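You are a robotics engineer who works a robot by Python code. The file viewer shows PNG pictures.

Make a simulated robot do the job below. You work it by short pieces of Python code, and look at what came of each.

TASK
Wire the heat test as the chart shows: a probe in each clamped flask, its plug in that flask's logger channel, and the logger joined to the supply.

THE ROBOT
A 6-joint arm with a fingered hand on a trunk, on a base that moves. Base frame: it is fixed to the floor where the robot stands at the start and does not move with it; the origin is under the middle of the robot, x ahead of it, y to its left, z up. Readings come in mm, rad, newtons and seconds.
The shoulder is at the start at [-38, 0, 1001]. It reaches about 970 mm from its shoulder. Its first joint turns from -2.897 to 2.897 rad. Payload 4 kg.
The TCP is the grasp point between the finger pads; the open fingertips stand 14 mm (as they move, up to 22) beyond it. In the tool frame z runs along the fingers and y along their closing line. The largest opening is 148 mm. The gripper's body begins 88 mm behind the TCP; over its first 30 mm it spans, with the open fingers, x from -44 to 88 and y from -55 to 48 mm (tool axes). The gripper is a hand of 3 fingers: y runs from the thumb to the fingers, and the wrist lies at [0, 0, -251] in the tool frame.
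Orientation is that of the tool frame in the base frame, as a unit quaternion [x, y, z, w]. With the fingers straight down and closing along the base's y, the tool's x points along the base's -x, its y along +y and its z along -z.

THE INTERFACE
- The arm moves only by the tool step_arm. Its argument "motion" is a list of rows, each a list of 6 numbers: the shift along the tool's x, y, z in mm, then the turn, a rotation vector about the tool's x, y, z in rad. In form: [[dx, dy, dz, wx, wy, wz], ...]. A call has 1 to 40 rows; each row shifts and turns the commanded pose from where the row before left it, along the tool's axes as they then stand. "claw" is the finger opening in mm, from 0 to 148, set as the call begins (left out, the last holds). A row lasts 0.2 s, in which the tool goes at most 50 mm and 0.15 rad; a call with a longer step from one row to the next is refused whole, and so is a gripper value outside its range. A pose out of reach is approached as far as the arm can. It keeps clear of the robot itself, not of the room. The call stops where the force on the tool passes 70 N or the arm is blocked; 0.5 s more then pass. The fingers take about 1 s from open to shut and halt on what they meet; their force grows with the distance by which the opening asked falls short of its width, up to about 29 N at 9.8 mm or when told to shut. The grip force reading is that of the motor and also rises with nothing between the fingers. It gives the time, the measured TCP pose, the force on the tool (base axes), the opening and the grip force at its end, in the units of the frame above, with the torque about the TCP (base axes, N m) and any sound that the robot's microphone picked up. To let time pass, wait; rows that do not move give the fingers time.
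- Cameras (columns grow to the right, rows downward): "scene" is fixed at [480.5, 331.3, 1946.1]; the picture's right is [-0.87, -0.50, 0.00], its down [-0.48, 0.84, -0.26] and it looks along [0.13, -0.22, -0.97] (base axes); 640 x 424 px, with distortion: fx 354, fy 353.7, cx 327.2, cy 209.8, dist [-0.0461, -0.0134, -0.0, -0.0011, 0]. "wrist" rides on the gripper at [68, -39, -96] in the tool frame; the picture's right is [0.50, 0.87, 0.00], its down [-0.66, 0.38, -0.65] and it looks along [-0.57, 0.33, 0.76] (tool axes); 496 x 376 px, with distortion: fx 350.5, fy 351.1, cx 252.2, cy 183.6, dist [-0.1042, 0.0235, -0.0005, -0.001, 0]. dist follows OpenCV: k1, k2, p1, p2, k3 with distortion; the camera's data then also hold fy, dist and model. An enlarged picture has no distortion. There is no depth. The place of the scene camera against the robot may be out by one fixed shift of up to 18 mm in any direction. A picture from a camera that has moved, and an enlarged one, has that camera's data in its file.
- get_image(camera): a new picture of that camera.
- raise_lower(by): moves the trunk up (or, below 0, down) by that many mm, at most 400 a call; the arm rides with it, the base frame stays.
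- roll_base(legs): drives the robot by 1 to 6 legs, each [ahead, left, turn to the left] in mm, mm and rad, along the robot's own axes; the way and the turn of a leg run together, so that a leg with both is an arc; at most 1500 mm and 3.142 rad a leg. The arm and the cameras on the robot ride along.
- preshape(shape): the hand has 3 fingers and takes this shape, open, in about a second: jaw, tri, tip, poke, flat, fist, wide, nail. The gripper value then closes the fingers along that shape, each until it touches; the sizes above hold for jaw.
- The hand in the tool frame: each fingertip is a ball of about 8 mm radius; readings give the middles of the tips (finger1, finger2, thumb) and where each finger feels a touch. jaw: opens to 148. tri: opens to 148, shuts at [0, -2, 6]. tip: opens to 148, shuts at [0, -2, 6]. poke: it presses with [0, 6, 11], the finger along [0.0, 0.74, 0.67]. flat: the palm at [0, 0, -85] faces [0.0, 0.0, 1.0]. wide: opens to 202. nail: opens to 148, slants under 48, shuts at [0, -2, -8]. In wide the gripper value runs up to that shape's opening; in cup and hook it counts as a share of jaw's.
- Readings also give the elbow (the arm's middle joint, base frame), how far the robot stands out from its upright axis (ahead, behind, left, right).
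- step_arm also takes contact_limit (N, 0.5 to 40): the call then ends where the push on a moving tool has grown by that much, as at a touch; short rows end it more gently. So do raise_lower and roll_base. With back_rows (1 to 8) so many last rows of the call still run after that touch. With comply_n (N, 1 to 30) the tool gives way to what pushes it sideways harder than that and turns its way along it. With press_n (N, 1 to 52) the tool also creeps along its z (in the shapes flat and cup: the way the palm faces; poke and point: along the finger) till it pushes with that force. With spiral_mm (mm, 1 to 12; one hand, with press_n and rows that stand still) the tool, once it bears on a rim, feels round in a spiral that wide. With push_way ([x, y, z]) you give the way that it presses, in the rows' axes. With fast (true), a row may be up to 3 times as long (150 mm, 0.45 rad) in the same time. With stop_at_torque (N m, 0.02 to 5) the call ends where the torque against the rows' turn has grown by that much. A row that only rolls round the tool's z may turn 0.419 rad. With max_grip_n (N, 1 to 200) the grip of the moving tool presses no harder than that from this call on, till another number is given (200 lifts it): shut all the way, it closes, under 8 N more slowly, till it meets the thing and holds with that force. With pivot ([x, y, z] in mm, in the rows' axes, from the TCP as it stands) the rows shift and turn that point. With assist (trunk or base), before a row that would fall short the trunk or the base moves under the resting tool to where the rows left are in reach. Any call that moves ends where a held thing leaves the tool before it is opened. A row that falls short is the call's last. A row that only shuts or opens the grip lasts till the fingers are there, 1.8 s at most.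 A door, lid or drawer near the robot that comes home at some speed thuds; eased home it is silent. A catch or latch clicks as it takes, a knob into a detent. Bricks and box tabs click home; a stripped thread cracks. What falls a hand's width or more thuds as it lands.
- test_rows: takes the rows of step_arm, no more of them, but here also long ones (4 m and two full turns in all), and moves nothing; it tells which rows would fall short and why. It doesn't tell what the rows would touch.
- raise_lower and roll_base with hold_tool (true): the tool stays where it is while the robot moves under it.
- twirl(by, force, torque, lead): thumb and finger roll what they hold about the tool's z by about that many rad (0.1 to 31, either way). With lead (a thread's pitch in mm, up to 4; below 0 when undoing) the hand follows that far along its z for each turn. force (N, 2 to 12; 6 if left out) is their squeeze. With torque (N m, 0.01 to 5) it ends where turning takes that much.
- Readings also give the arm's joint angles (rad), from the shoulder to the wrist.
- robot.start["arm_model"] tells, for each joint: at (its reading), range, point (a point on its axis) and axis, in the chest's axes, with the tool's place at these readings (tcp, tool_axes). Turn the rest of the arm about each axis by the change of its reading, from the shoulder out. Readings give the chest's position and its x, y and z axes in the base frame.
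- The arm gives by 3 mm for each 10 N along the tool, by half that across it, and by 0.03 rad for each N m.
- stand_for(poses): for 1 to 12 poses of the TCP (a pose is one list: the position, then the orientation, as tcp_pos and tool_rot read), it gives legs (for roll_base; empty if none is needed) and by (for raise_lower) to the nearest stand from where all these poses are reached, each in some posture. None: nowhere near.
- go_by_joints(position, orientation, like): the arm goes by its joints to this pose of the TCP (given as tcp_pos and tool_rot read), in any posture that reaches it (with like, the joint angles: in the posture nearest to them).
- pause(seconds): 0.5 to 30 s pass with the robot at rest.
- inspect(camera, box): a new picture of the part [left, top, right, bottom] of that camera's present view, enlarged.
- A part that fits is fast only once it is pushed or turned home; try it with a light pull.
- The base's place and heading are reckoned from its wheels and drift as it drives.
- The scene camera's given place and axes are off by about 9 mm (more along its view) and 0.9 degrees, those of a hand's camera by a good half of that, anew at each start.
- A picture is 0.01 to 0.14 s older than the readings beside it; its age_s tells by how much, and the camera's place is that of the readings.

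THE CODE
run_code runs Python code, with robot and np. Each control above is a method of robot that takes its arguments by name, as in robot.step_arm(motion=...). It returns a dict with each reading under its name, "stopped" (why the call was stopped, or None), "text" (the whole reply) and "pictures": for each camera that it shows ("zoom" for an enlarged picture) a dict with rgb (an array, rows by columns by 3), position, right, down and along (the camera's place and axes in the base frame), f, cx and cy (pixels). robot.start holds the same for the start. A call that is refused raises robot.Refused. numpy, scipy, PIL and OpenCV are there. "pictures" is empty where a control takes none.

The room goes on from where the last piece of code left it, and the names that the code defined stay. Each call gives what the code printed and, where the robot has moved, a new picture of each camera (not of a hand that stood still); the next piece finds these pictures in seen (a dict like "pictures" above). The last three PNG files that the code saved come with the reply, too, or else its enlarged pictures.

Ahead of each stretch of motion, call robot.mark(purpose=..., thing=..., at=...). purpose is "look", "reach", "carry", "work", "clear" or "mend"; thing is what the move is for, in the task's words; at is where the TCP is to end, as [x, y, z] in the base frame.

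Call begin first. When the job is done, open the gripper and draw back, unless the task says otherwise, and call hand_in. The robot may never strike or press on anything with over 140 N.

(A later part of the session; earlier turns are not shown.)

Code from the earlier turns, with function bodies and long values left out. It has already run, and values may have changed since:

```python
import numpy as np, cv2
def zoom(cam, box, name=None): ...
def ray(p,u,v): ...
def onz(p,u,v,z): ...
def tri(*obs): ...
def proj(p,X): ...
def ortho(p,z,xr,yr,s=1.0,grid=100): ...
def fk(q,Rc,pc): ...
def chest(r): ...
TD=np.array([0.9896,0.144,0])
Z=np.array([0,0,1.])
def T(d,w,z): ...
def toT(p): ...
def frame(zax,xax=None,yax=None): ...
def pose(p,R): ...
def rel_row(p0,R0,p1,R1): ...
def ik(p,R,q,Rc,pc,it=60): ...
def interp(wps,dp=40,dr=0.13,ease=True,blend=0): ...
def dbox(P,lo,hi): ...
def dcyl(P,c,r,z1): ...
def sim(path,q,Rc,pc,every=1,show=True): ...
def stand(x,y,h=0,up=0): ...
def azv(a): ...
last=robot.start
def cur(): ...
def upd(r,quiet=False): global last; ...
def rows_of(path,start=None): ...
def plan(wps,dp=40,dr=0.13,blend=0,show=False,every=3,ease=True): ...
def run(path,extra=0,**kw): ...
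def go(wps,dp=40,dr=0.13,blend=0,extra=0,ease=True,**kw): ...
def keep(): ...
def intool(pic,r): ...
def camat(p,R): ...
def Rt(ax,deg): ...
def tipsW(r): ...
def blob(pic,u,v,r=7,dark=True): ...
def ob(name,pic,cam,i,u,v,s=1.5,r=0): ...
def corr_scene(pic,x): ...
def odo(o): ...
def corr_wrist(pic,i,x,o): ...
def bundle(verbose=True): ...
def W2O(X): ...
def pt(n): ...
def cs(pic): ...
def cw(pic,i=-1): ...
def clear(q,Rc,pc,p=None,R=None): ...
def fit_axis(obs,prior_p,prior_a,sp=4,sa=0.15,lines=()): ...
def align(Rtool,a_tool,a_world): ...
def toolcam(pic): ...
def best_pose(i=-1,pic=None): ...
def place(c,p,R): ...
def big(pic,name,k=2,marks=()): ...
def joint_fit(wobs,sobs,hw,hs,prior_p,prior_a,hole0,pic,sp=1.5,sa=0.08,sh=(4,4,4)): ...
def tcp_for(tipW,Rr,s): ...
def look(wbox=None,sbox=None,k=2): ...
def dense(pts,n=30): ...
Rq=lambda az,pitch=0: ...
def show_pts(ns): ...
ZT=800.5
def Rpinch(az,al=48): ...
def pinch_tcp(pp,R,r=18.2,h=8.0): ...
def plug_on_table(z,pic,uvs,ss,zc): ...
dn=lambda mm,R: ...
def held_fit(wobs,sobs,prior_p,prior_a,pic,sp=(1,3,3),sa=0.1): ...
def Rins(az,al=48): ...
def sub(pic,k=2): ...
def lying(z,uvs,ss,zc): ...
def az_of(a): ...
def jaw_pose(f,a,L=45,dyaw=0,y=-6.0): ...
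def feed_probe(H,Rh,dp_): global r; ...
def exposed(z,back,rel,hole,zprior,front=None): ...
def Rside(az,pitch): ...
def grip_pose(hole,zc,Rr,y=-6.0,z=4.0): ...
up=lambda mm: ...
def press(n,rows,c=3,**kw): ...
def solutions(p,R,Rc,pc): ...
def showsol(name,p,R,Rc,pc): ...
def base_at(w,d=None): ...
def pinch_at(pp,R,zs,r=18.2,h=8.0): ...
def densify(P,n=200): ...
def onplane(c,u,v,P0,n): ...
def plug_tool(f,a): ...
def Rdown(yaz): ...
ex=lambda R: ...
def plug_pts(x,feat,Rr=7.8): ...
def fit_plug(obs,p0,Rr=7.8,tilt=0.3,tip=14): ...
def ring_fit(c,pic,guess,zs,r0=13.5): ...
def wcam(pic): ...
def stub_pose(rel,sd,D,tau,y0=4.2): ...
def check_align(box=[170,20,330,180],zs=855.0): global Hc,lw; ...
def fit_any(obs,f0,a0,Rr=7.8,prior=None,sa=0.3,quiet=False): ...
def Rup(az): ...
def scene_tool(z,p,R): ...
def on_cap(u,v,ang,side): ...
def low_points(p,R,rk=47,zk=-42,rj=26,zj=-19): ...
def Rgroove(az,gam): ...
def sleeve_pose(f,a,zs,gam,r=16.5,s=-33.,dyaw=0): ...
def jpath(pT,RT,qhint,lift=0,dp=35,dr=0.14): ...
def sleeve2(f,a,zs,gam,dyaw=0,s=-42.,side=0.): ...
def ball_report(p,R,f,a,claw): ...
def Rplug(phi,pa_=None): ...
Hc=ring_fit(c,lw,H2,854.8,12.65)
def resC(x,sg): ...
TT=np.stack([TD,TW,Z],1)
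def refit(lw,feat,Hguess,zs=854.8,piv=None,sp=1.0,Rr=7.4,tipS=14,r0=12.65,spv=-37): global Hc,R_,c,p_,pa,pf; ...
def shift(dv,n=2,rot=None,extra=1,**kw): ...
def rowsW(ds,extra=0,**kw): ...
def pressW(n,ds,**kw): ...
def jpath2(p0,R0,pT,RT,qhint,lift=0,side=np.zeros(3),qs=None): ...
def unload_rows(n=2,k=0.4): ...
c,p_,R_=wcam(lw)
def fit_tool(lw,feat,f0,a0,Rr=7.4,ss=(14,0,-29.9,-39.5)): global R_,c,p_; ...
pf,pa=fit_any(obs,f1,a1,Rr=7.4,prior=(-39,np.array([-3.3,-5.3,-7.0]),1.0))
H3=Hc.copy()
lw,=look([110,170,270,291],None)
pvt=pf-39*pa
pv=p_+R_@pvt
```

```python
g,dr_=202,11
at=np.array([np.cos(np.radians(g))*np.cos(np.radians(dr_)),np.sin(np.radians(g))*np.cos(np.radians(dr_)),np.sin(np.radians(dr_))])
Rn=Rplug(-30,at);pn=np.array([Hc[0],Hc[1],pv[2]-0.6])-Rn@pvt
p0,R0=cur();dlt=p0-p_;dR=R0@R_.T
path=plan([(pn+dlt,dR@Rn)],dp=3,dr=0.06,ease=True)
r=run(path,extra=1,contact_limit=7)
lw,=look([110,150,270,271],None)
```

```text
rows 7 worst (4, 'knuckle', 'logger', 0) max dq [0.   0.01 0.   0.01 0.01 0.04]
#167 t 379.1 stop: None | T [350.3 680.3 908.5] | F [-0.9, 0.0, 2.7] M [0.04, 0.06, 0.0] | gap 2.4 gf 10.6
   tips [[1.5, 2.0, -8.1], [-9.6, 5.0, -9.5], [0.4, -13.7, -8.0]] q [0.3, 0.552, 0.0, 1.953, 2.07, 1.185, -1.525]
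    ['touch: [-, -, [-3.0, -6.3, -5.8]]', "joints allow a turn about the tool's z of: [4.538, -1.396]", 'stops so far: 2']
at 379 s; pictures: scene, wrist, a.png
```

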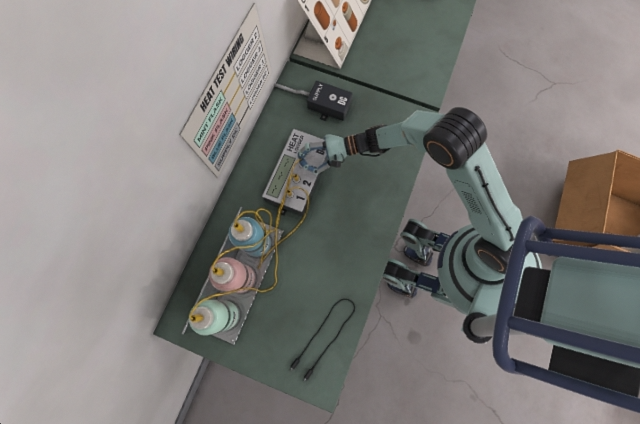

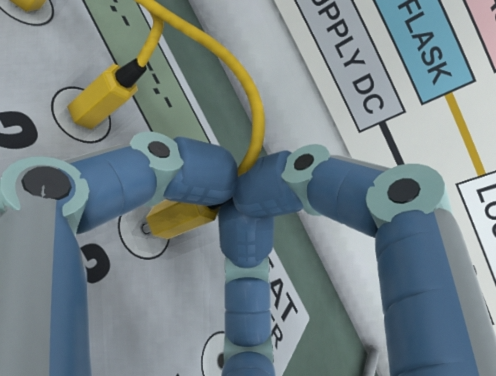

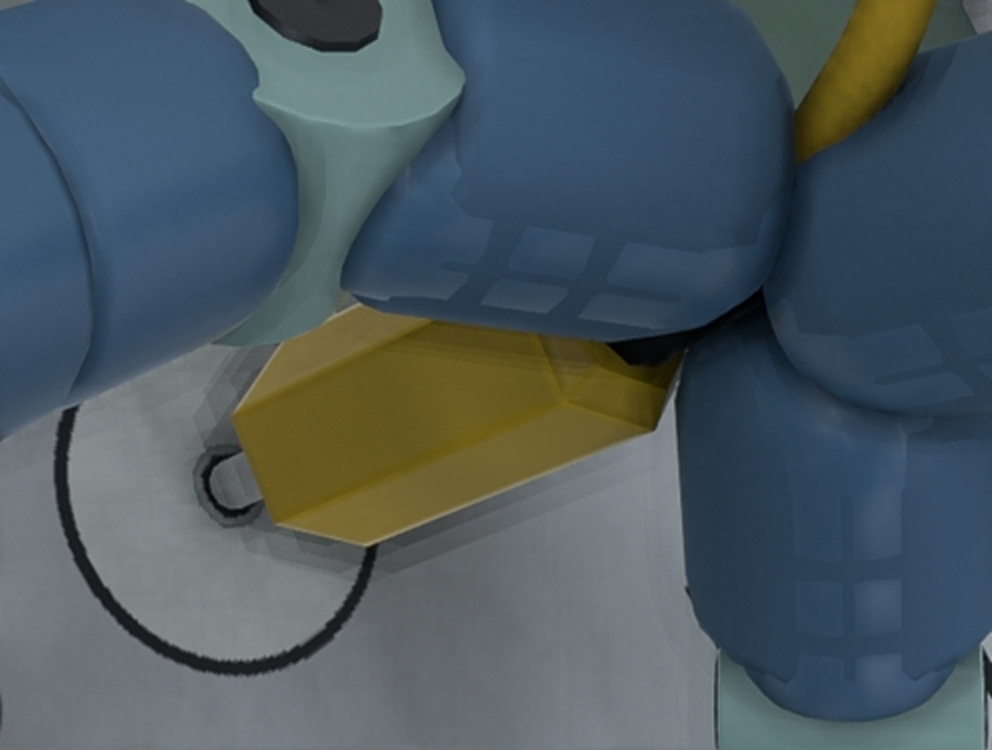

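```python
refit(lw,[(-1.1,0,232,415,2.),(-1.1,1,274,523,2.),(-1.1,2,367,547,2.),(-27.8,1,563,402,2.),(-27.8,2,655,431,2.)],H3,piv=np.array([-3.4,-4.0,-6.2]),spv=-38,sp=1.0)
pv=p_+R_@(pf-37*pa);sh=((Hc-pv)@TT);print('shift',sh.round(1))
if np.hypot(sh[0],sh[1])<3:
    r=pressW(12,[(sh[0]*0.7,sh[1]*0.7,0)]+[(0,0,0)]*7,max_grip_n=15)
    lw,=look([110,150,270,271],None)
```

```text
front [-38.  -18.7   1.2] +- [1.  0.2 0.8] axis [-0.912, -0.365, 0.188] +- [0.5 0.6] rms 0.38
   pivot [-3.3 -4.8 -6. ] tipW [342.2 681.  852.8] axisW [-0.  0. -1.]
front [-38.  -18.7   1.2] +- [0.5 0.1 0.4] axis [-0.912, -0.365, 0.188] +- [0.3 0.4] rms 0.4
   pivot [-3.4 -4.8 -5.9] tipW [342.2 681.  852.7] axisW [-0.  0. -1.]
ring [343.9 681.2 854.8] r 12.82 n 37 rms 0.07
shift [  1.6   0.4 -48.9]
#168 t 381.1 stop: None | T [351.5 679.6 902.5] | F [-0.1, 0.3, 11.0] M [0.05, 0.07, -0.02] | gap 1.2 gf 14.9
   tips [[1.0, 2.4, -8.0], [-8.9, 4.2, -9.5], [0.4, -11.6, -8.7]] q [0.3, 0.569, 0.0, 1.946, 2.075, 1.19, -1.536]
    ['mean force: [-0.81, 0.01, 7.47]', 'touch: [-, -, [-2.5, -6.6, -6.3]]', "joints allow a turn about the tool's z of: [4.538, -1.396]", 'stops so far: 2']
at 381 s; pictures: scene, wrist, a.png
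```

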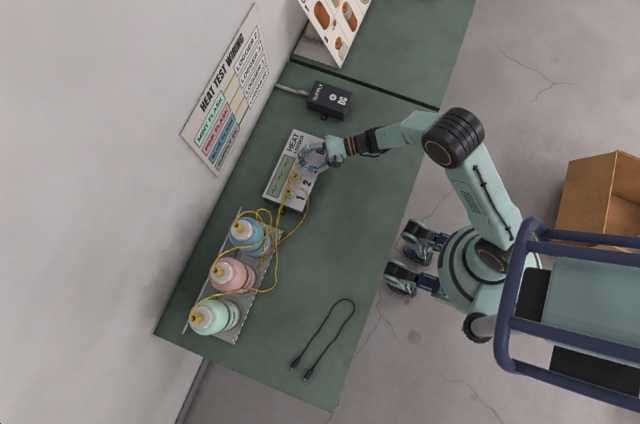

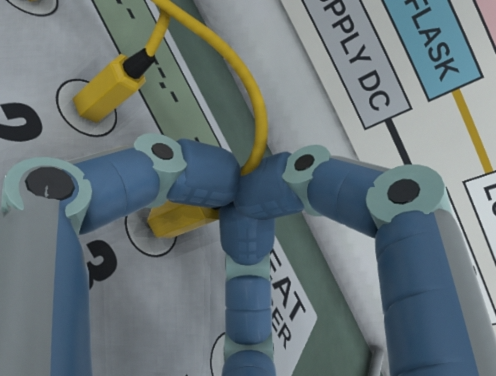

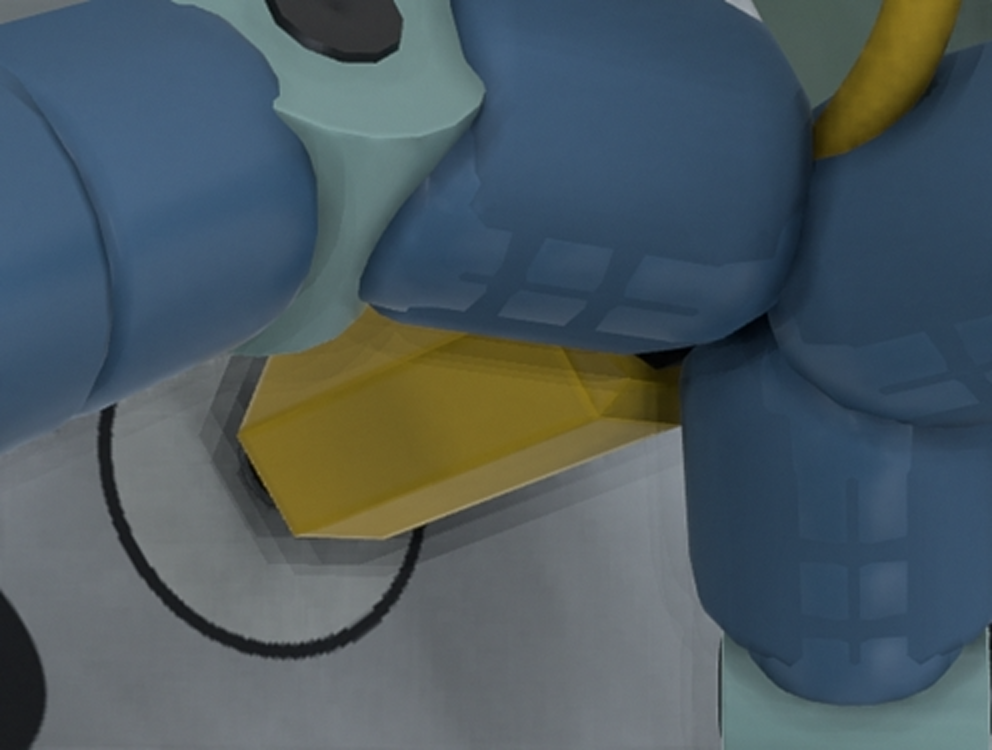

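```python
r=press(18,9,c=None)
lw,=look([110,150,270,271],None)
```

```text
#169 t 383.1 stop: None | T [351.2 679.9 897.3] | F [-2.1, 0.0, 16.4] M [-0.04, 0.13, 0.0] | gap 1.2 gf 15.4
   tips [[1.3, 2.6, -7.5], [-6.9, 4.1, -9.2], [0.2, -10.5, -8.2]] q [0.298, 0.581, 0.0, 1.943, 2.08, 1.196, -1.546]
    ['mean force: [-1.48, 0.43, 13.29]', 'touch: [-, -, [-2.9, -6.8, -5.5]]', "joints allow a turn about the tool's z of: [4.538, -1.396]", 'heard: snap', 'stops so far: 2']
at 383 s; pictures: scene, wrist, a.png
```

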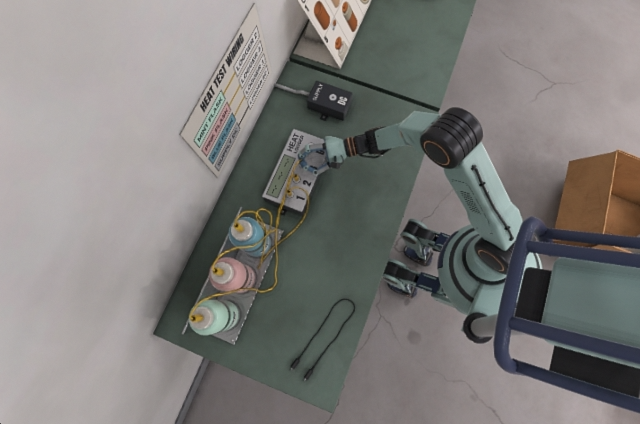

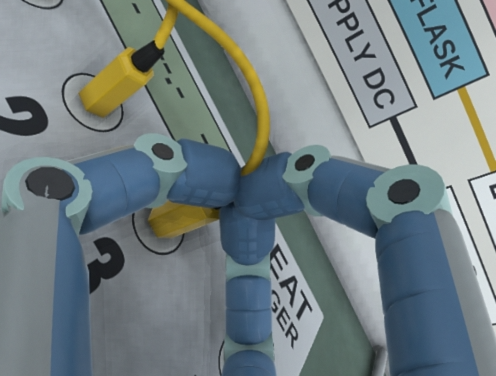

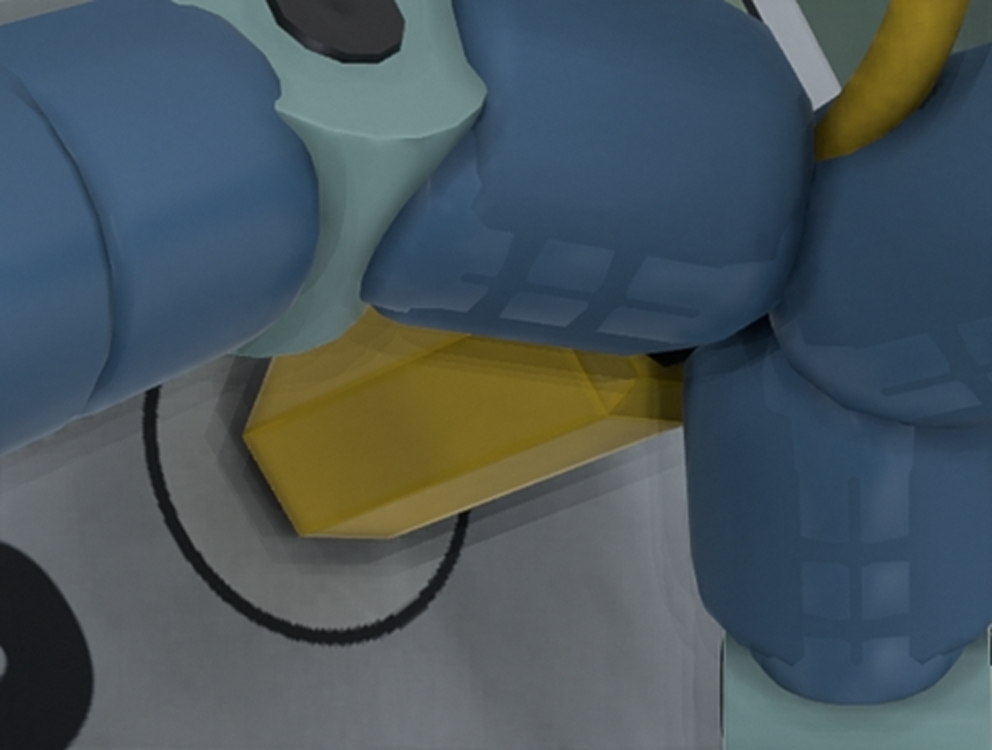

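```python
zK1=robot.inspect(camera='scene',box=[275,345,335,385])['pictures']['zoom'];big(zK1,'a.png',2);zK1=sub(zK1,2)
zK2=robot.inspect(camera='scene',box=[250,285,400,385])['pictures']['zoom'];big(zK2,'b.png',2);zK2=sub(zK2,2)
zK3=robot.inspect(camera='scene',box=[270,65,390,145])['pictures']['zoom'];big(zK3,'c.png',2);zK3=sub(zK3,2)
```

```text
at 383 s; pictures: a.png, b.png, c.png
```

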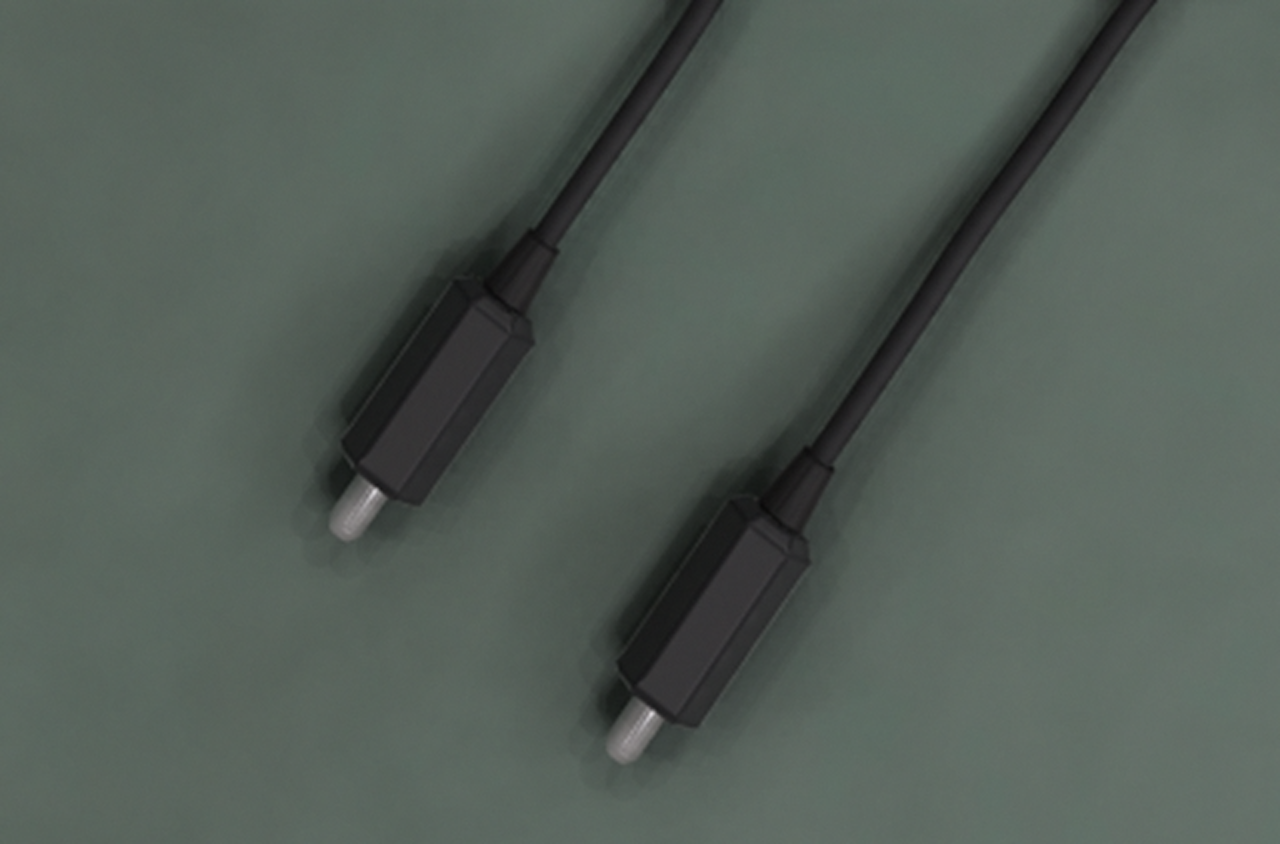

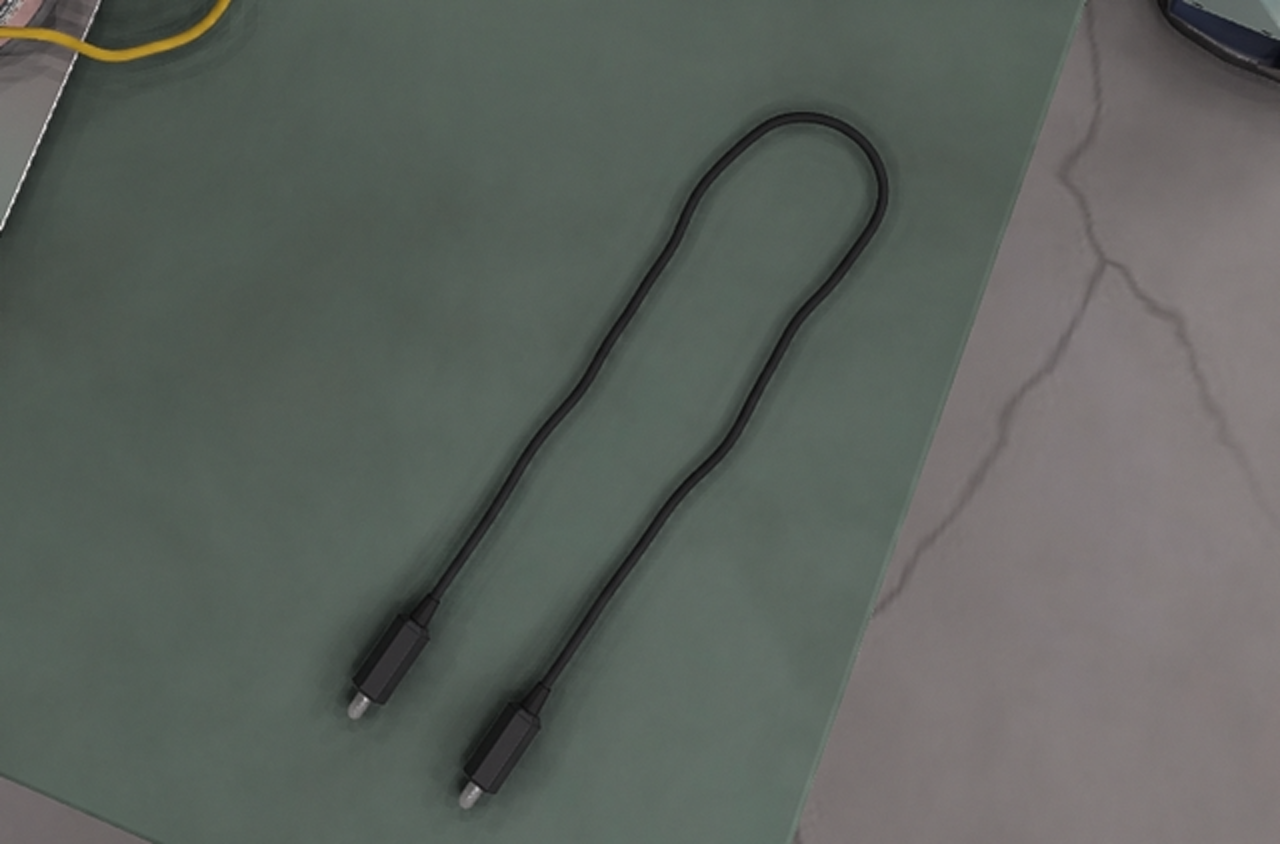

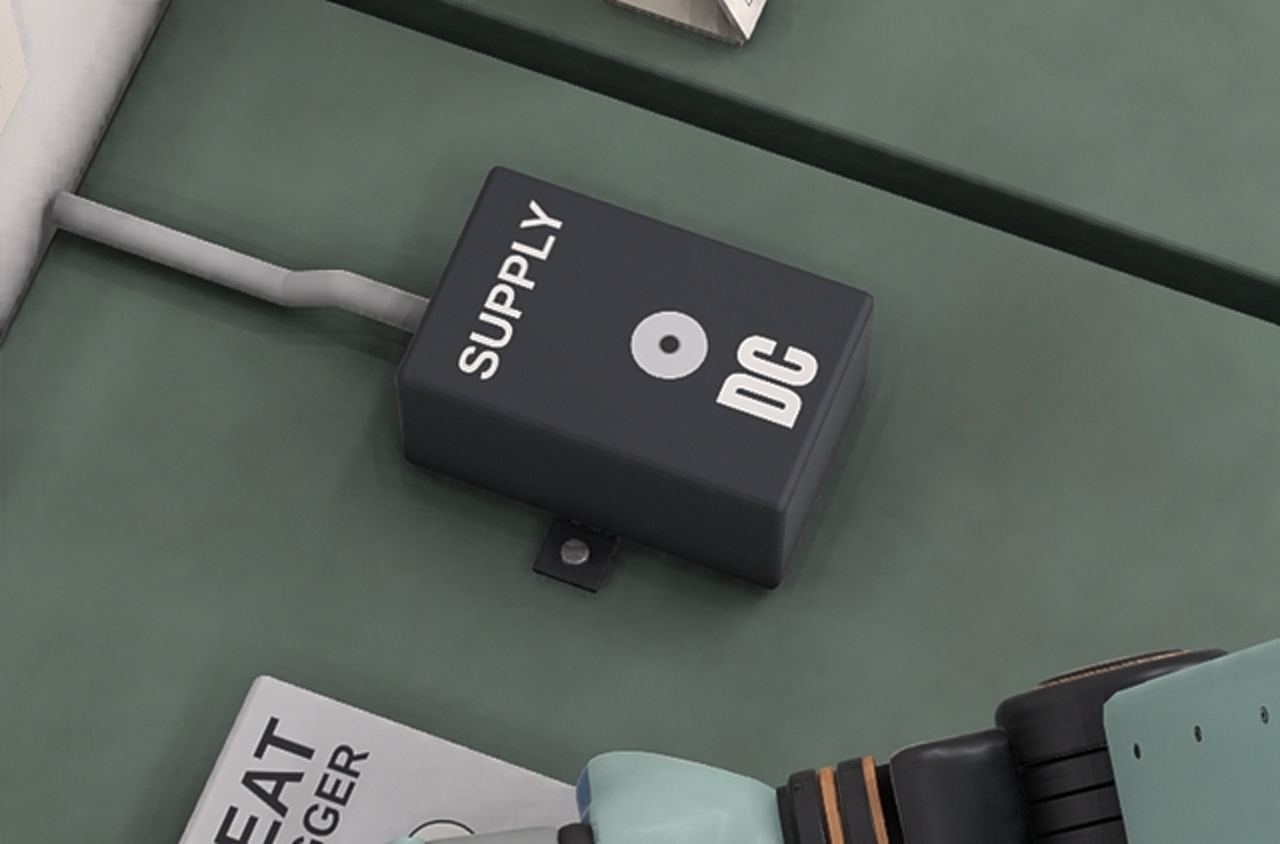

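```python
cK=cs(zK1);zc_=ZT+6.0
for nm,P in (('K1',dict(tip=(340,537),front=(375,482),rear=(505,298),end=(544,239),sL=(341,441),sR=(418,504),shL=(455,280),shR=(535,342),pinL=(336,508),pinR=(367,530),c1=(622,125),c2=(705,0))),
             ('K2',dict(tip=(617,760),front=(652,705),rear=(781,516),end=(820,458),sL=(617,662),sR=(697,726),shL=(731,498),shR=(811,561),pinL=(613,730),pinR=(645,752),c1=(970,235),c2=(1138,0)))):
    X={k:onz(cK,*v,zc_) for k,v in P.items()}
    a=X['tip']-X['end'];a/=np.linalg.norm(a)
    print(nm,'front',toT(X['front']).round(1),'az',round(az_of(a),1))
    for k,v in X.items(): print('   ',k,round((v-X['front'])@a,1),round((v-X['front'])@azv(az_of(a)+90),1))
    globals()['f'+nm]=X['front'];globals()['a'+nm]=a
c2_=cs(zK2)
U=[(435,598),(530,452),(580,388),(610,338),(672,245),(700,188),(760,130),(805,116),(855,136),(883,190),(865,240),(795,325),(730,440),(680,495),(600,605),(545,685)]
UW=np.array([onz(c2_,u,v,ZT+2.2) for u,v in U]);print([toT(x).round(0)[:2].tolist() for x in UW],np.linalg.norm(np.diff(UW,axis=0),axis=1).sum())
c3_=cs(zK3)
for nm,uv in (('hole',(669,344)),('FL',(781,508)),('FR',(871,297)),('BL',(399,373)),('BR',(497,168))): print(nm,toT(onz(c3_,*uv,856)).round(1))
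print('bottom FL',toT(onz(c3_,779,588,ZT)).round(1),'BL',toT(onz(c3_,406,460,ZT)).round(1))
print(last['text'])
```

```text
K1 front [147.7  83.8 806.5] az -74.8
    tip 8.8 -0.3
    front 0.0 0.0
    rear -30.7 -0.5
    end -40.4 -0.3
    sL -1.5 7.3
    sR -1.3 -6.8
    shL -28.5 6.9
    shR -28.5 -7.6
    pinL 6.0 2.5
    pinR 5.8 -2.9
    c1 -59.5 -0.3
    c2 -80.4 0.0
K2 front [ 99.4  70.2 806.5] az -74.7
    tip 8.7 -0.2
    front 0.0 0.0
    rear -31.0 -0.2
    end -40.5 -0.2
    sL -1.6 7.5
    sR -1.5 -6.9
    shL -28.7 7.1
    shR -28.7 -7.3
    pinL 5.9 2.6
    pinR 5.5 -2.9
    c1 -77.5 -0.2
    c2 -117.9 -1.4
[[137.0, 122.0], [122.0, 181.0], [113.0, 208.0], [109.0, 228.0], [99.0, 267.0], [96.0, 290.0], [82.0, 318.0], [68.0, 329.0], [48.0, 328.0], [31.0, 313.0], [32.0, 294.0], [46.0, 257.0], [55.0, 210.0], [65.0, 186.0], [80.0, 141.0], [89.0, 109.0]] 478.01874163747755
hole [337.1 951.4 856. ]
FL [281.6 907.  856. ]
FR [279.9 991.5 856. ]
BL [417.5 910.1 856. ]
BR [414.6 994.3 856. ]
bottom FL [280.5 909.1 800.5] BL [418.5 910.6 800.5]
time_s: 383.1
tcp_pos: [755.4, -23.2, 897.3]
tool_rot: [0.668, 0.386, 0.63, -0.089]
force: [-2.1, 0.0, 16.4]
mean force: [-1.48, 0.43, 13.29]
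torque: [-0.04, 0.13, 0.0]
finger_gap: 1.2
gripper_force: 15.4
shape: nail
fingertips: [[1.3, 2.6, -7.5], [-6.9, 4.1, -9.2], [0.2, -10.5, -8.2]]
touch: [-, -, [-2.9, -6.8, -5.5]]
joint angles: [0.298, 0.581, 0.0, 1.943, 2.08, 1.196, -1.546]
elbow: [397.3, -104.9, 1239.5]
joints allow a turn about the tool's z of: [4.538, -1.396]
trunk travel left (down, up): [-150.0, 167.0]
robot x, y, heading: [155.5, -37.2, -0.001]
stands out: [616.0, 316.0, 332.0, 260.0]
chest position: [87.7, -36.9, 1006.3]
chest axes: [[0.9808, -0.0007, -0.1948], [0.0007, 1.0, 0.0], [0.1948, -0.0001, 0.9808]]
heard: snap
stops so far: 2
at 383 s; pictures: none, as the robot has not moved
```

```python
ZK=ZT+6.4
def three_point(J,a,zs,ang=188,jt=(3.0,-7.8)):
    """hand upright; the plug points along tool angle ang, the sleeve's end lies at jt in the tool frame"""
    R=Rgroove(az_of(a),ang);p=J-R@np.array([jt[0],jt[1],0]);p[2]=zs;return p,R
JK1=fK1-40.4*aK1
pS,RS=three_point(JK1,aK1,ZT);print(toT(pS))
p0,R0=cur();zh=R0[:,2]*[1,1,0];zh/=np.linalg.norm(zh)
pb=p0-zh*55+Z*38
w=[(p0+Z*4-zh*6,R0),(pb,R0)]+jpath2(pb,R0,pS+Z*32,RS,[-0.9,0.6,0,1.4,0,1.0,-2.1],lift=45,side=-TD*40)
path=plan(w,dp=38,dr=0.14,blend=1.0,show=True,every=2)
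print(robot.test_rows(motion=rows_of(path))['text'])
```

```text
[129.69 118.83 800.5 ]
goal joints [-1.04  0.77  1.18 -0.19  1.09 -2.04]
0 [338. 688. 908.] [ 0.33  0.55  1.98  2.05  1.21 -1.54] (15, 'knuckle', 'logger')  
2 [296. 690. 935.] [ 0.4   0.46  2.04  1.88  1.27 -1.51] (46, 'knuckle', 'logger')  
4 [273. 648. 939.] [ 0.38  0.44  2.    1.65  1.31 -1.53] (55, 'knuckle', 'logger')  
6 [252. 604. 941.] [ 0.33  0.43  1.94  1.46  1.34 -1.56] (63, 'knuckle', 'logger')  
8 [232. 560. 941.] [ 0.25  0.42  1.88  1.28  1.37 -1.6 ] (71, 'knuckle', 'logger')  
10 [213. 516. 940.] [ 0.14  0.41  1.82  1.13  1.38 -1.64] (79, 'knuckle', 'logger')  
12 [196. 472. 937.] [ 0.02  0.41  1.76  0.99  1.38 -1.69] (93, 'knuckle', 'logger')  
14 [181. 428. 931.] [-0.12  0.42  1.69  0.85  1.36 -1.73] (100, 'knuckle', 'blue')  
16 [169. 384. 923.] [-0.27  0.44  1.62  0.71  1.34 -1.77] (97, 'knuckle', 'table')  
18 [158. 339. 912.] [-0.41  0.47  1.54  0.57  1.32 -1.81] (90, 'wrist', 'blue')  
20 [150. 295. 899.] [-0.56  0.52  1.46  0.43  1.29 -1.85] (82, 'knuckle', 'table')  
22 [143. 251. 884.] [-0.7   0.58  1.37  0.28  1.26 -1.9 ] (72, 'knuckle', 'table')  
24 [138. 206. 868.] [-0.83  0.64  1.3   0.13  1.21 -1.95] (62, 'knuckle', 'table')  
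26 [133. 161. 850.] [-0.94  0.71  1.23 -0.03  1.16 -2.  ] (51, 'knuckle', 'table')  
28 [130. 125. 835.] [-1.03  0.76  1.19 -0.17  1.1  -2.04] (41, 'knuckle', 'table')  
29 [130. 119. 832.] [-1.04  0.77  1.18 -0.19  1.09 -2.04] (40, 'knuckle', 'table')  
rows 30 worst (15, 'knuckle', 'logger', 0) max dq [0.07 0.06 0.05 0.12 0.03 0.03]
every row is in reach
fingertips at the last pose, as now bent (base frame): [[455.0, 499.0, 834.0], [454.0, 507.0, 835.0], [469.0, 500.0, 834.0]]
at 383 s; pictures: scene, wrist
```

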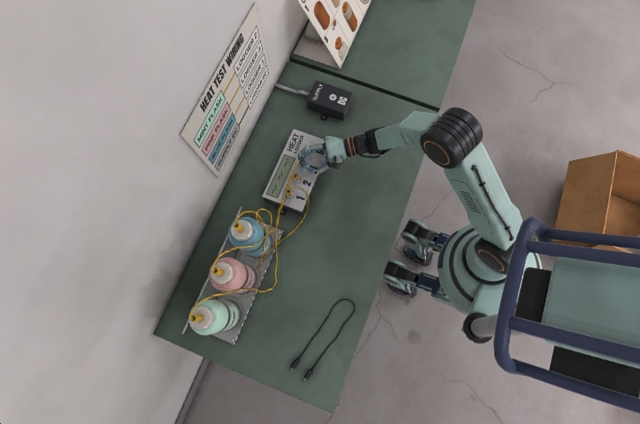

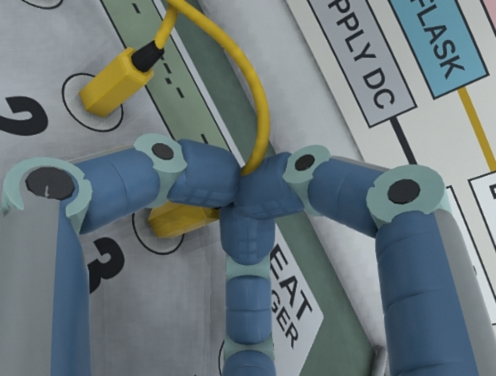

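```python
pb=p0-zh*55+Z*42
w=[(p0+Z*4-zh*6,R0),(pb,R0)]+jpath2(pb,R0,pS+Z*32,RS,[-0.9,0.6,0,1.4,0,1.0,-2.1],lift=55,side=-TD*40)
path=plan(w,dp=38,dr=0.14,blend=1.0)
rows=rows_of(path)
robot.mark(purpose='clear',thing='plug of the pink flask probe',at=[float(x) for x in pb])
r=upd(robot.step_arm(motion=unload_rows(2)+rows[:2],claw=31))
robot.mark(purpose='reach',thing='plug of the supply lead',at=[float(x) for x in pS])
if r['stopped'] is None:
    r=run(path[2:],extra=1)
    lw,lsx=look([100,40,400,267],[235,120,365,260])
```

```text
goal joints [-1.04  0.77  1.18 -0.19  1.09 -2.04]
rows 30 worst (16, 'knuckle', 'logger', 0) max dq [0.07 0.06 0.05 0.12 0.04 0.03]
#170 t 384.4 stop: None | T [314.4 697.9 928.4] | F [0.8, -0.8, 0.6] M [-0.01, -0.01, 0.02] | gap 32.0 gf 0.1
   tips [[20.8, 11.7, -9.3], [-19.9, 10.4, -7.9], [-0.5, -22.8, -7.8]] q [0.375, 0.478, 0.0, 2.037, 1.993, 1.232, -1.518]
    ["joints allow a turn about the tool's z of: [4.538, -1.396]", 'stops so far: 2']
#171 t 390.3 stop: None | T [128.1 120.8 832.9] | F [-0.1, 0.2, -0.1] M [-0.01, 0.03, 0.0] | gap 31.8 gf 0.0
   tips [[20.8, 11.7, -9.3], [-19.9, 10.4, -7.9], [-0.5, -22.8, -7.8]] q [-1.042, 0.768, 0.0, 1.192, -0.192, 1.089, -2.04]
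    ["joints allow a turn about the tool's z of: [5.061, -0.873]", 'stops so far: 2']
at 390 s; pictures: scene, wrist, a.png, b.png
```

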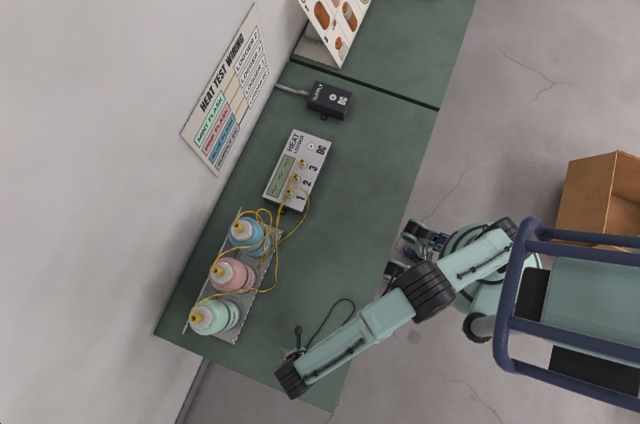

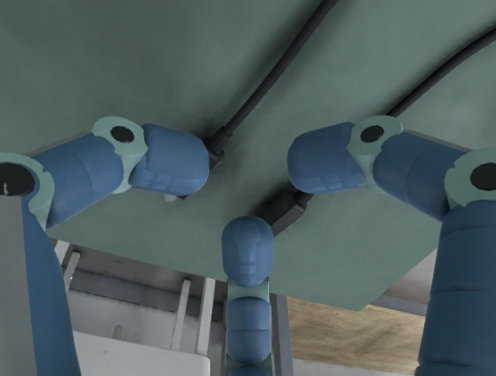

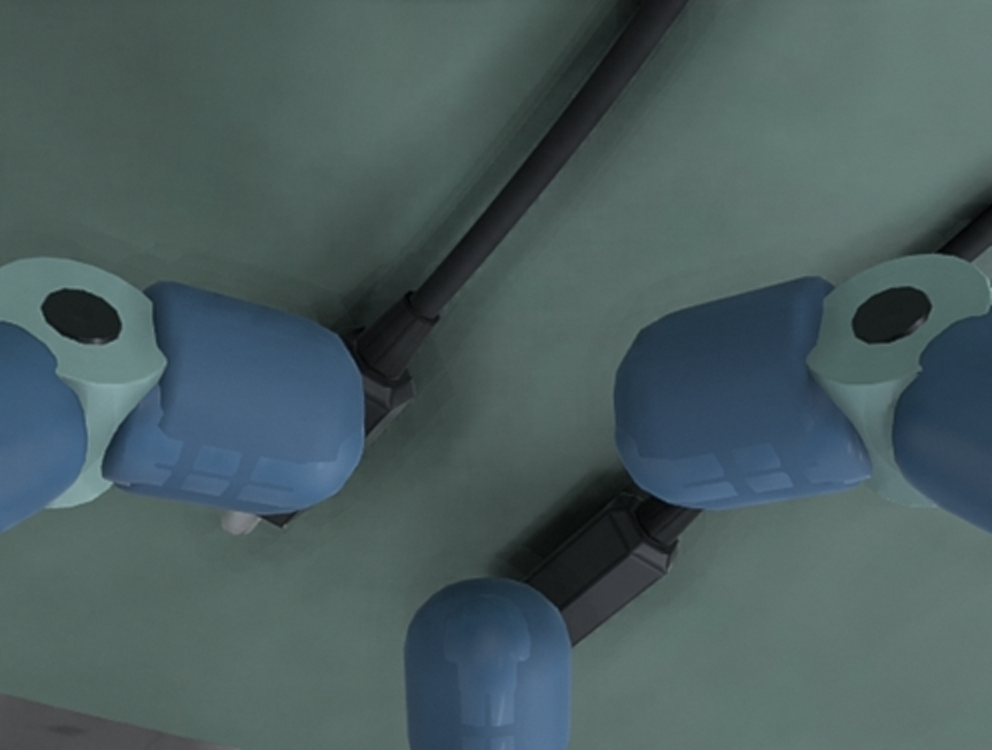

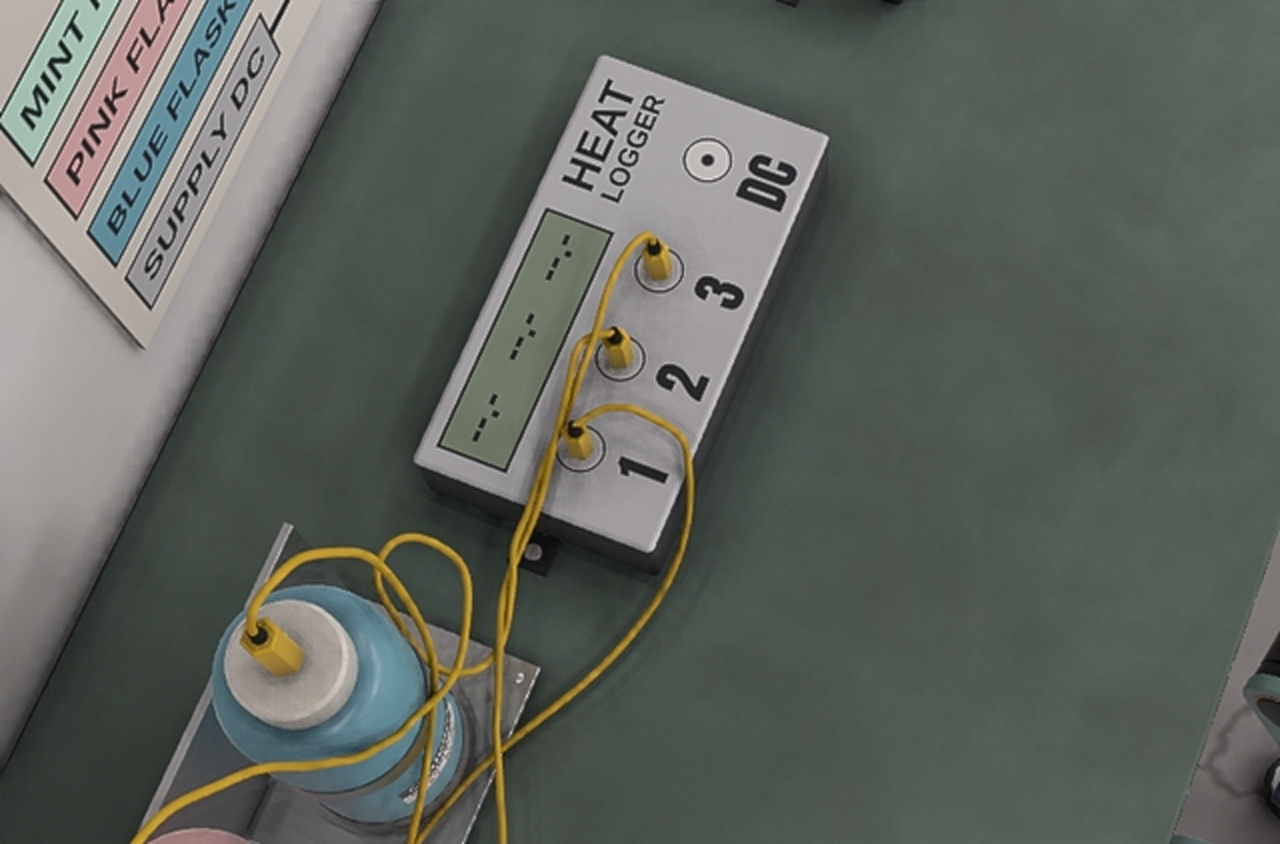

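```python
c,p_,R_=wcam(lw)
Xe=onz(c,423,305,ZK);Xt=onz(c,239,518,ZK)
print('end',toT(Xe).round(1),'tipball',toT(Xt).round(1),'len',np.linalg.norm(Xe-Xt),'az',az_of(Xt-Xe),'expected',toT(JK1).round(1),'tcp',toT(p_).round(1))
aK=(Xt-Xe)/np.linalg.norm(Xt-Xe)
for uv in((480,240),(540,170),(600,88),(660,5)):
    o=[]
    for z_ in (2.2,4,6.4):
        d=onz(c,*uv,ZT+z_)-Xe;o.append((z_,round(d@aK1,1),round(d@azv(az_of(aK1)+90),1)))
    print(o)
```

```text
end [136.8 121.8 806.9] tipball [149.5  76.4 806.9] len 47.10835705226569 az -74.46893482586806 expected [137.1 122.8 806.5] tcp [128.5 120.4 833.1]
[(2.2, np.float64(-9.9), np.float64(-1.5)), (4, np.float64(-10.8), np.float64(-0.9)), (6.4, np.float64(-11.8), np.float64(-0.1))]
[(2.2, np.float64(-21.9), np.float64(-1.6)), (4, np.float64(-22.6), np.float64(-1.0)), (6.4, np.float64(-23.4), np.float64(-0.2))]
[(2.2, np.float64(-34.0), np.float64(-0.6)), (4, np.float64(-34.4), np.float64(-0.1)), (6.4, np.float64(-35.0), np.float64(0.7))]
[(2.2, np.float64(-45.0), np.float64(0.3)), (4, np.float64(-45.3), np.float64(0.8)), (6.4, np.float64(-45.7), np.float64(1.6))]
at 390 s; pictures: none, as the robot has not moved
```

```python
JK1=Xe.copy()
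pS,RS=three_point(JK1,aK1,ZT,ang=187,jt=(3.5,-7.8))
p0,R0=cur();dlt=p0-p_
robot.mark(purpose='reach',thing='plug of the supply lead',at=[float(x) for x in pS])
path=plan([(pS+dlt+Z*16,RS),(pS+dlt-Z*2,RS)],dp=6,dr=0.1,ease=False)
r=run(path,contact_limit=2.5)
lw,=look([110,90,390,302],None)
```

```text
rows 6 worst (6, 'knuckle', 'table', 5) max dq [0.   0.01 0.   0.   0.01 0.01]
#172 t 392.2 stop: None | T [130.1 116.9 799.8] | F [0.5, 0.4, 0.6] M [0.01, -0.02, 0.0] | gap 31.8 gf 0.0
   tips [[20.8, 11.7, -9.3], [-19.9, 10.4, -7.9], [-0.5, -22.8, -7.8]] q [-1.033, 0.819, 0.0, 1.194, -0.195, 1.035, -2.019]
    ['touch: [-, [-17.0, 10.3, -0.5], [0.6, -22.8, -0.5]]', "joints allow a turn about the tool's z of: [4.887, -0.873]", 'stops so far: 2']
at 392 s; pictures: scene, wrist, a.png
```

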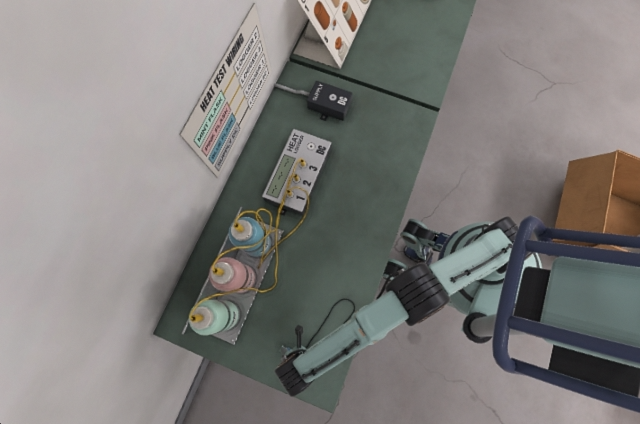

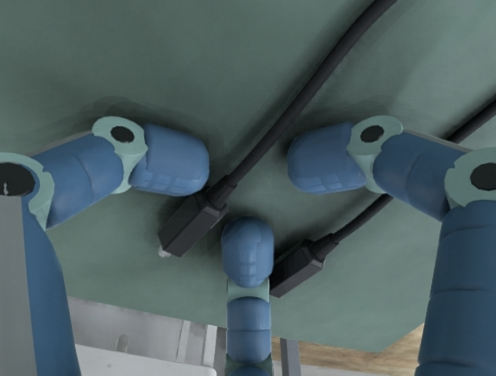

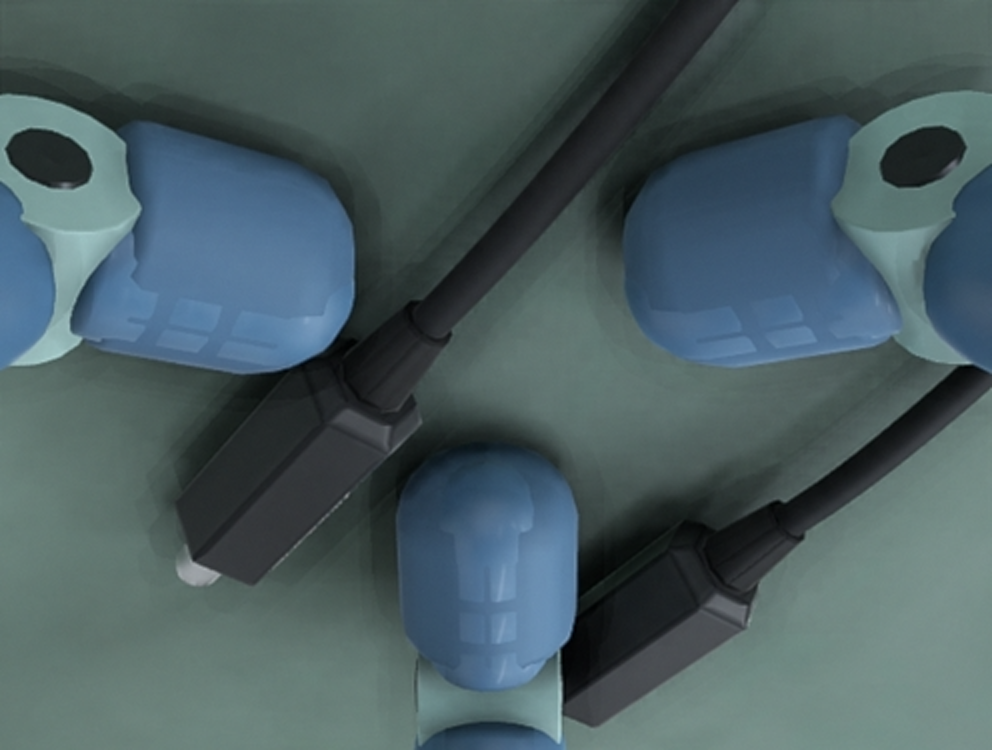

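```python
ax0=np.array([-0.99,-0.12,0])
f1,a1=fit_tool(lw,[(6.2,None,199,562,3.),(-1.3,0,176,506,2.),(-1.3,1,195,561,1.5),(-1.3,2,253,586,1.5),(-28.6,0,305,365,4.),(-28.6,1,326,423,2.),(-28.6,2,386,455,2.),(-40.4,None,431,320,2.)],ax0*38+[0,-8,-6],ax0,Rr=7.4,ss=(9,0,-31,-40.4))
```

```text
front [-38.6 -11.5  -5.8] +- [1.1 0.3 0.8] axis [-0.991, -0.133, -0.001] +- [0.3 0.8] rms 0.86
az in tool 187.61601276895342
9 [-47.5 -12.7  -5.8] height 805.5
0 [-38.6 -11.5  -5.8] height 805.5
-31 [-7.8 -7.4 -5.8] height 805.5
-40.4 [ 1.5 -6.1 -5.8] height 805.5
f1 s -61.9 dist 15.5 [-2.  15.  -3.5]
f2 s -21.4 dist 19.3 [-2.5 19.  -2.1]
th s -36.2 dist 16.4 [  2.2 -16.1  -2. ]
at 392 s; pictures: none, as the robot has not moved
```

```python
r=upd(robot.step_arm(motion=[[-0.8,0.8,0,0,0,0]]+[[0]*6]*9,claw=0,max_grip_n=10))
lw,=look([110,90,390,302],None)
```

```text
#173 t 394.7 stop: None | T [128.6 115.9 799.1] | F [-0.3, -0.1, 1.7] M [0.0, -0.02, 0.01] | gap 6.8 gf 5.0
   tips [[0.7, 0.2, -9.1], [-10.4, 5.4, -9.9], [-0.3, -13.6, -9.6]] q [-1.035, 0.819, 0.0, 1.197, -0.195, 1.033, -2.018]
    ['mean force: [-0.13, -0.17, 2.33]', 'touch: [-, -, [-1.7, -12.1, -5.3]]', "joints allow a turn about the tool's z of: [4.887, -0.873]", 'stops so far: 2']
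at 395 s; pictures: scene, wrist, a.png
```

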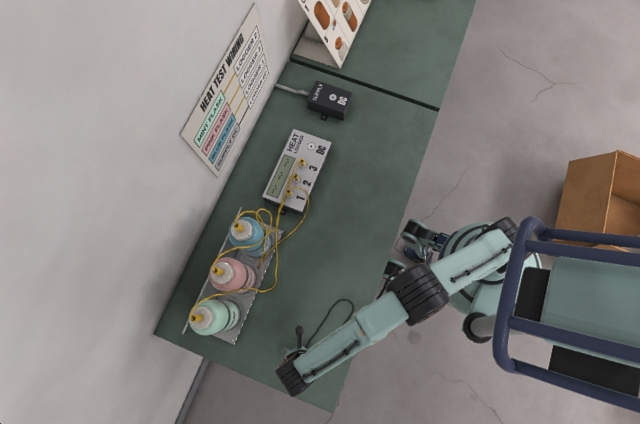

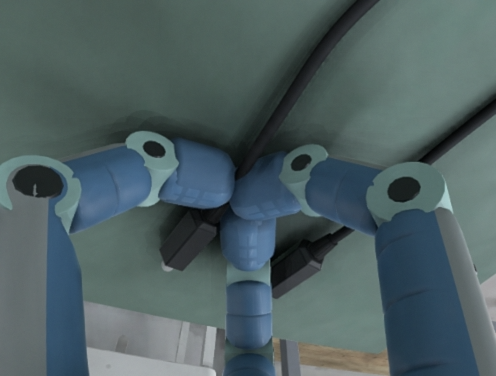

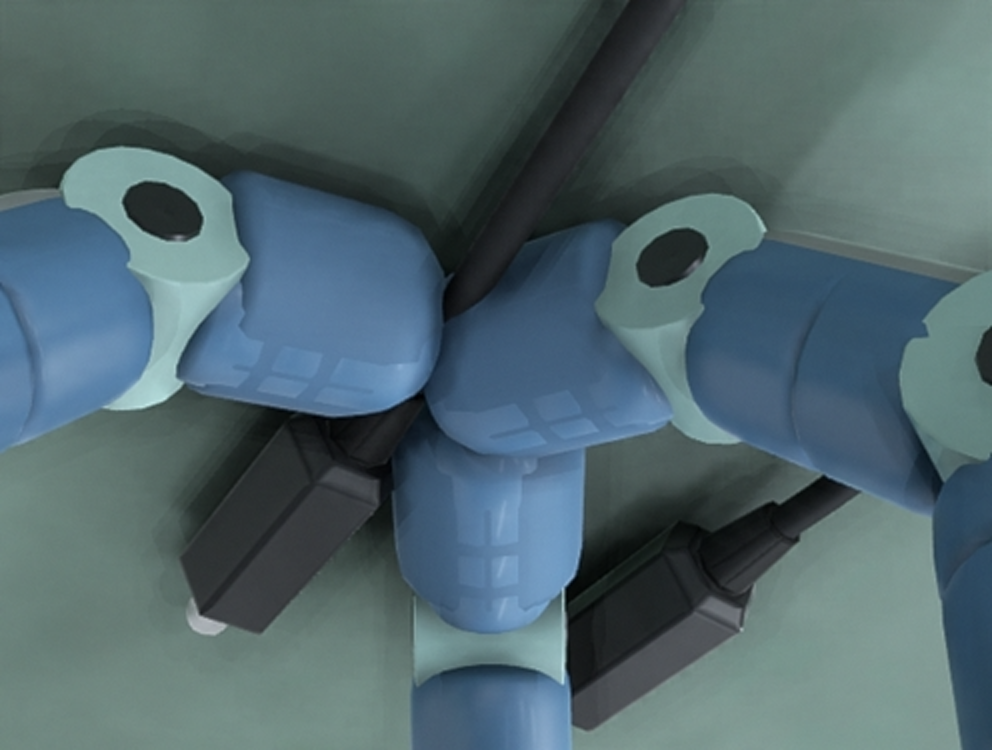

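```python
f1,a1=fit_tool(lw,[(6.2,None,208,612,3.),(-1.3,0,180,557,2.),(-1.3,1,203,614,1.5),(-1.3,2,260,634,1.5),(-28.6,0,288,424,3.),(-28.6,1,316,481,2.),(-28.6,2,377,509,2.)],ax0*40+[0,-8,-6],ax0,Rr=7.4,ss=(9,0,-31,-40.4))
ct=toolcam(lw)
for uv in((462,300),(500,235),(560,150),(660,10)):
    print([onplane(ct,*uv,np.array([0,0,z_]),np.array([0,0,1.])).round(1) for z_ in(-3.5,-7)])
```

```text
front [-47.5  -7.4  -5.4] +- [1.6 0.4 1.1] axis [-0.997, -0.081, -0.0] +- [0.4 0.8] rms 0.58
az in tool 184.6382195620368
9 [-56.4  -8.1  -5.4] height 804.6
0 [-47.5  -7.4  -5.4] height 804.6
-31 [-16.6  -4.9  -5.4] height 804.6
-40.4 [-7.2 -4.1 -5.4] height 804.6
f1 s -48.6 dist 5.2 [-0.3  3.6 -3.7]
f2 s -38.0 dist 10.7 [-0.8  9.7 -4.5]
th s -46.5 dist 10.9 [  0.8 -10.   -4.2]
[array([ 4. , -3.9, -3.5]), array([ 6.6, -5.2, -7. ])]
[array([12.8, -4.5, -3.5]), array([15. , -5.9, -7. ])]
[array([23.7, -4.5, -3.5]), array([25.5, -5.9, -7. ])]
[array([39.3, -4.5, -3.5]), array([40.5, -5.8, -7. ])]
at 395 s; pictures: none, as the robot has not moved
```

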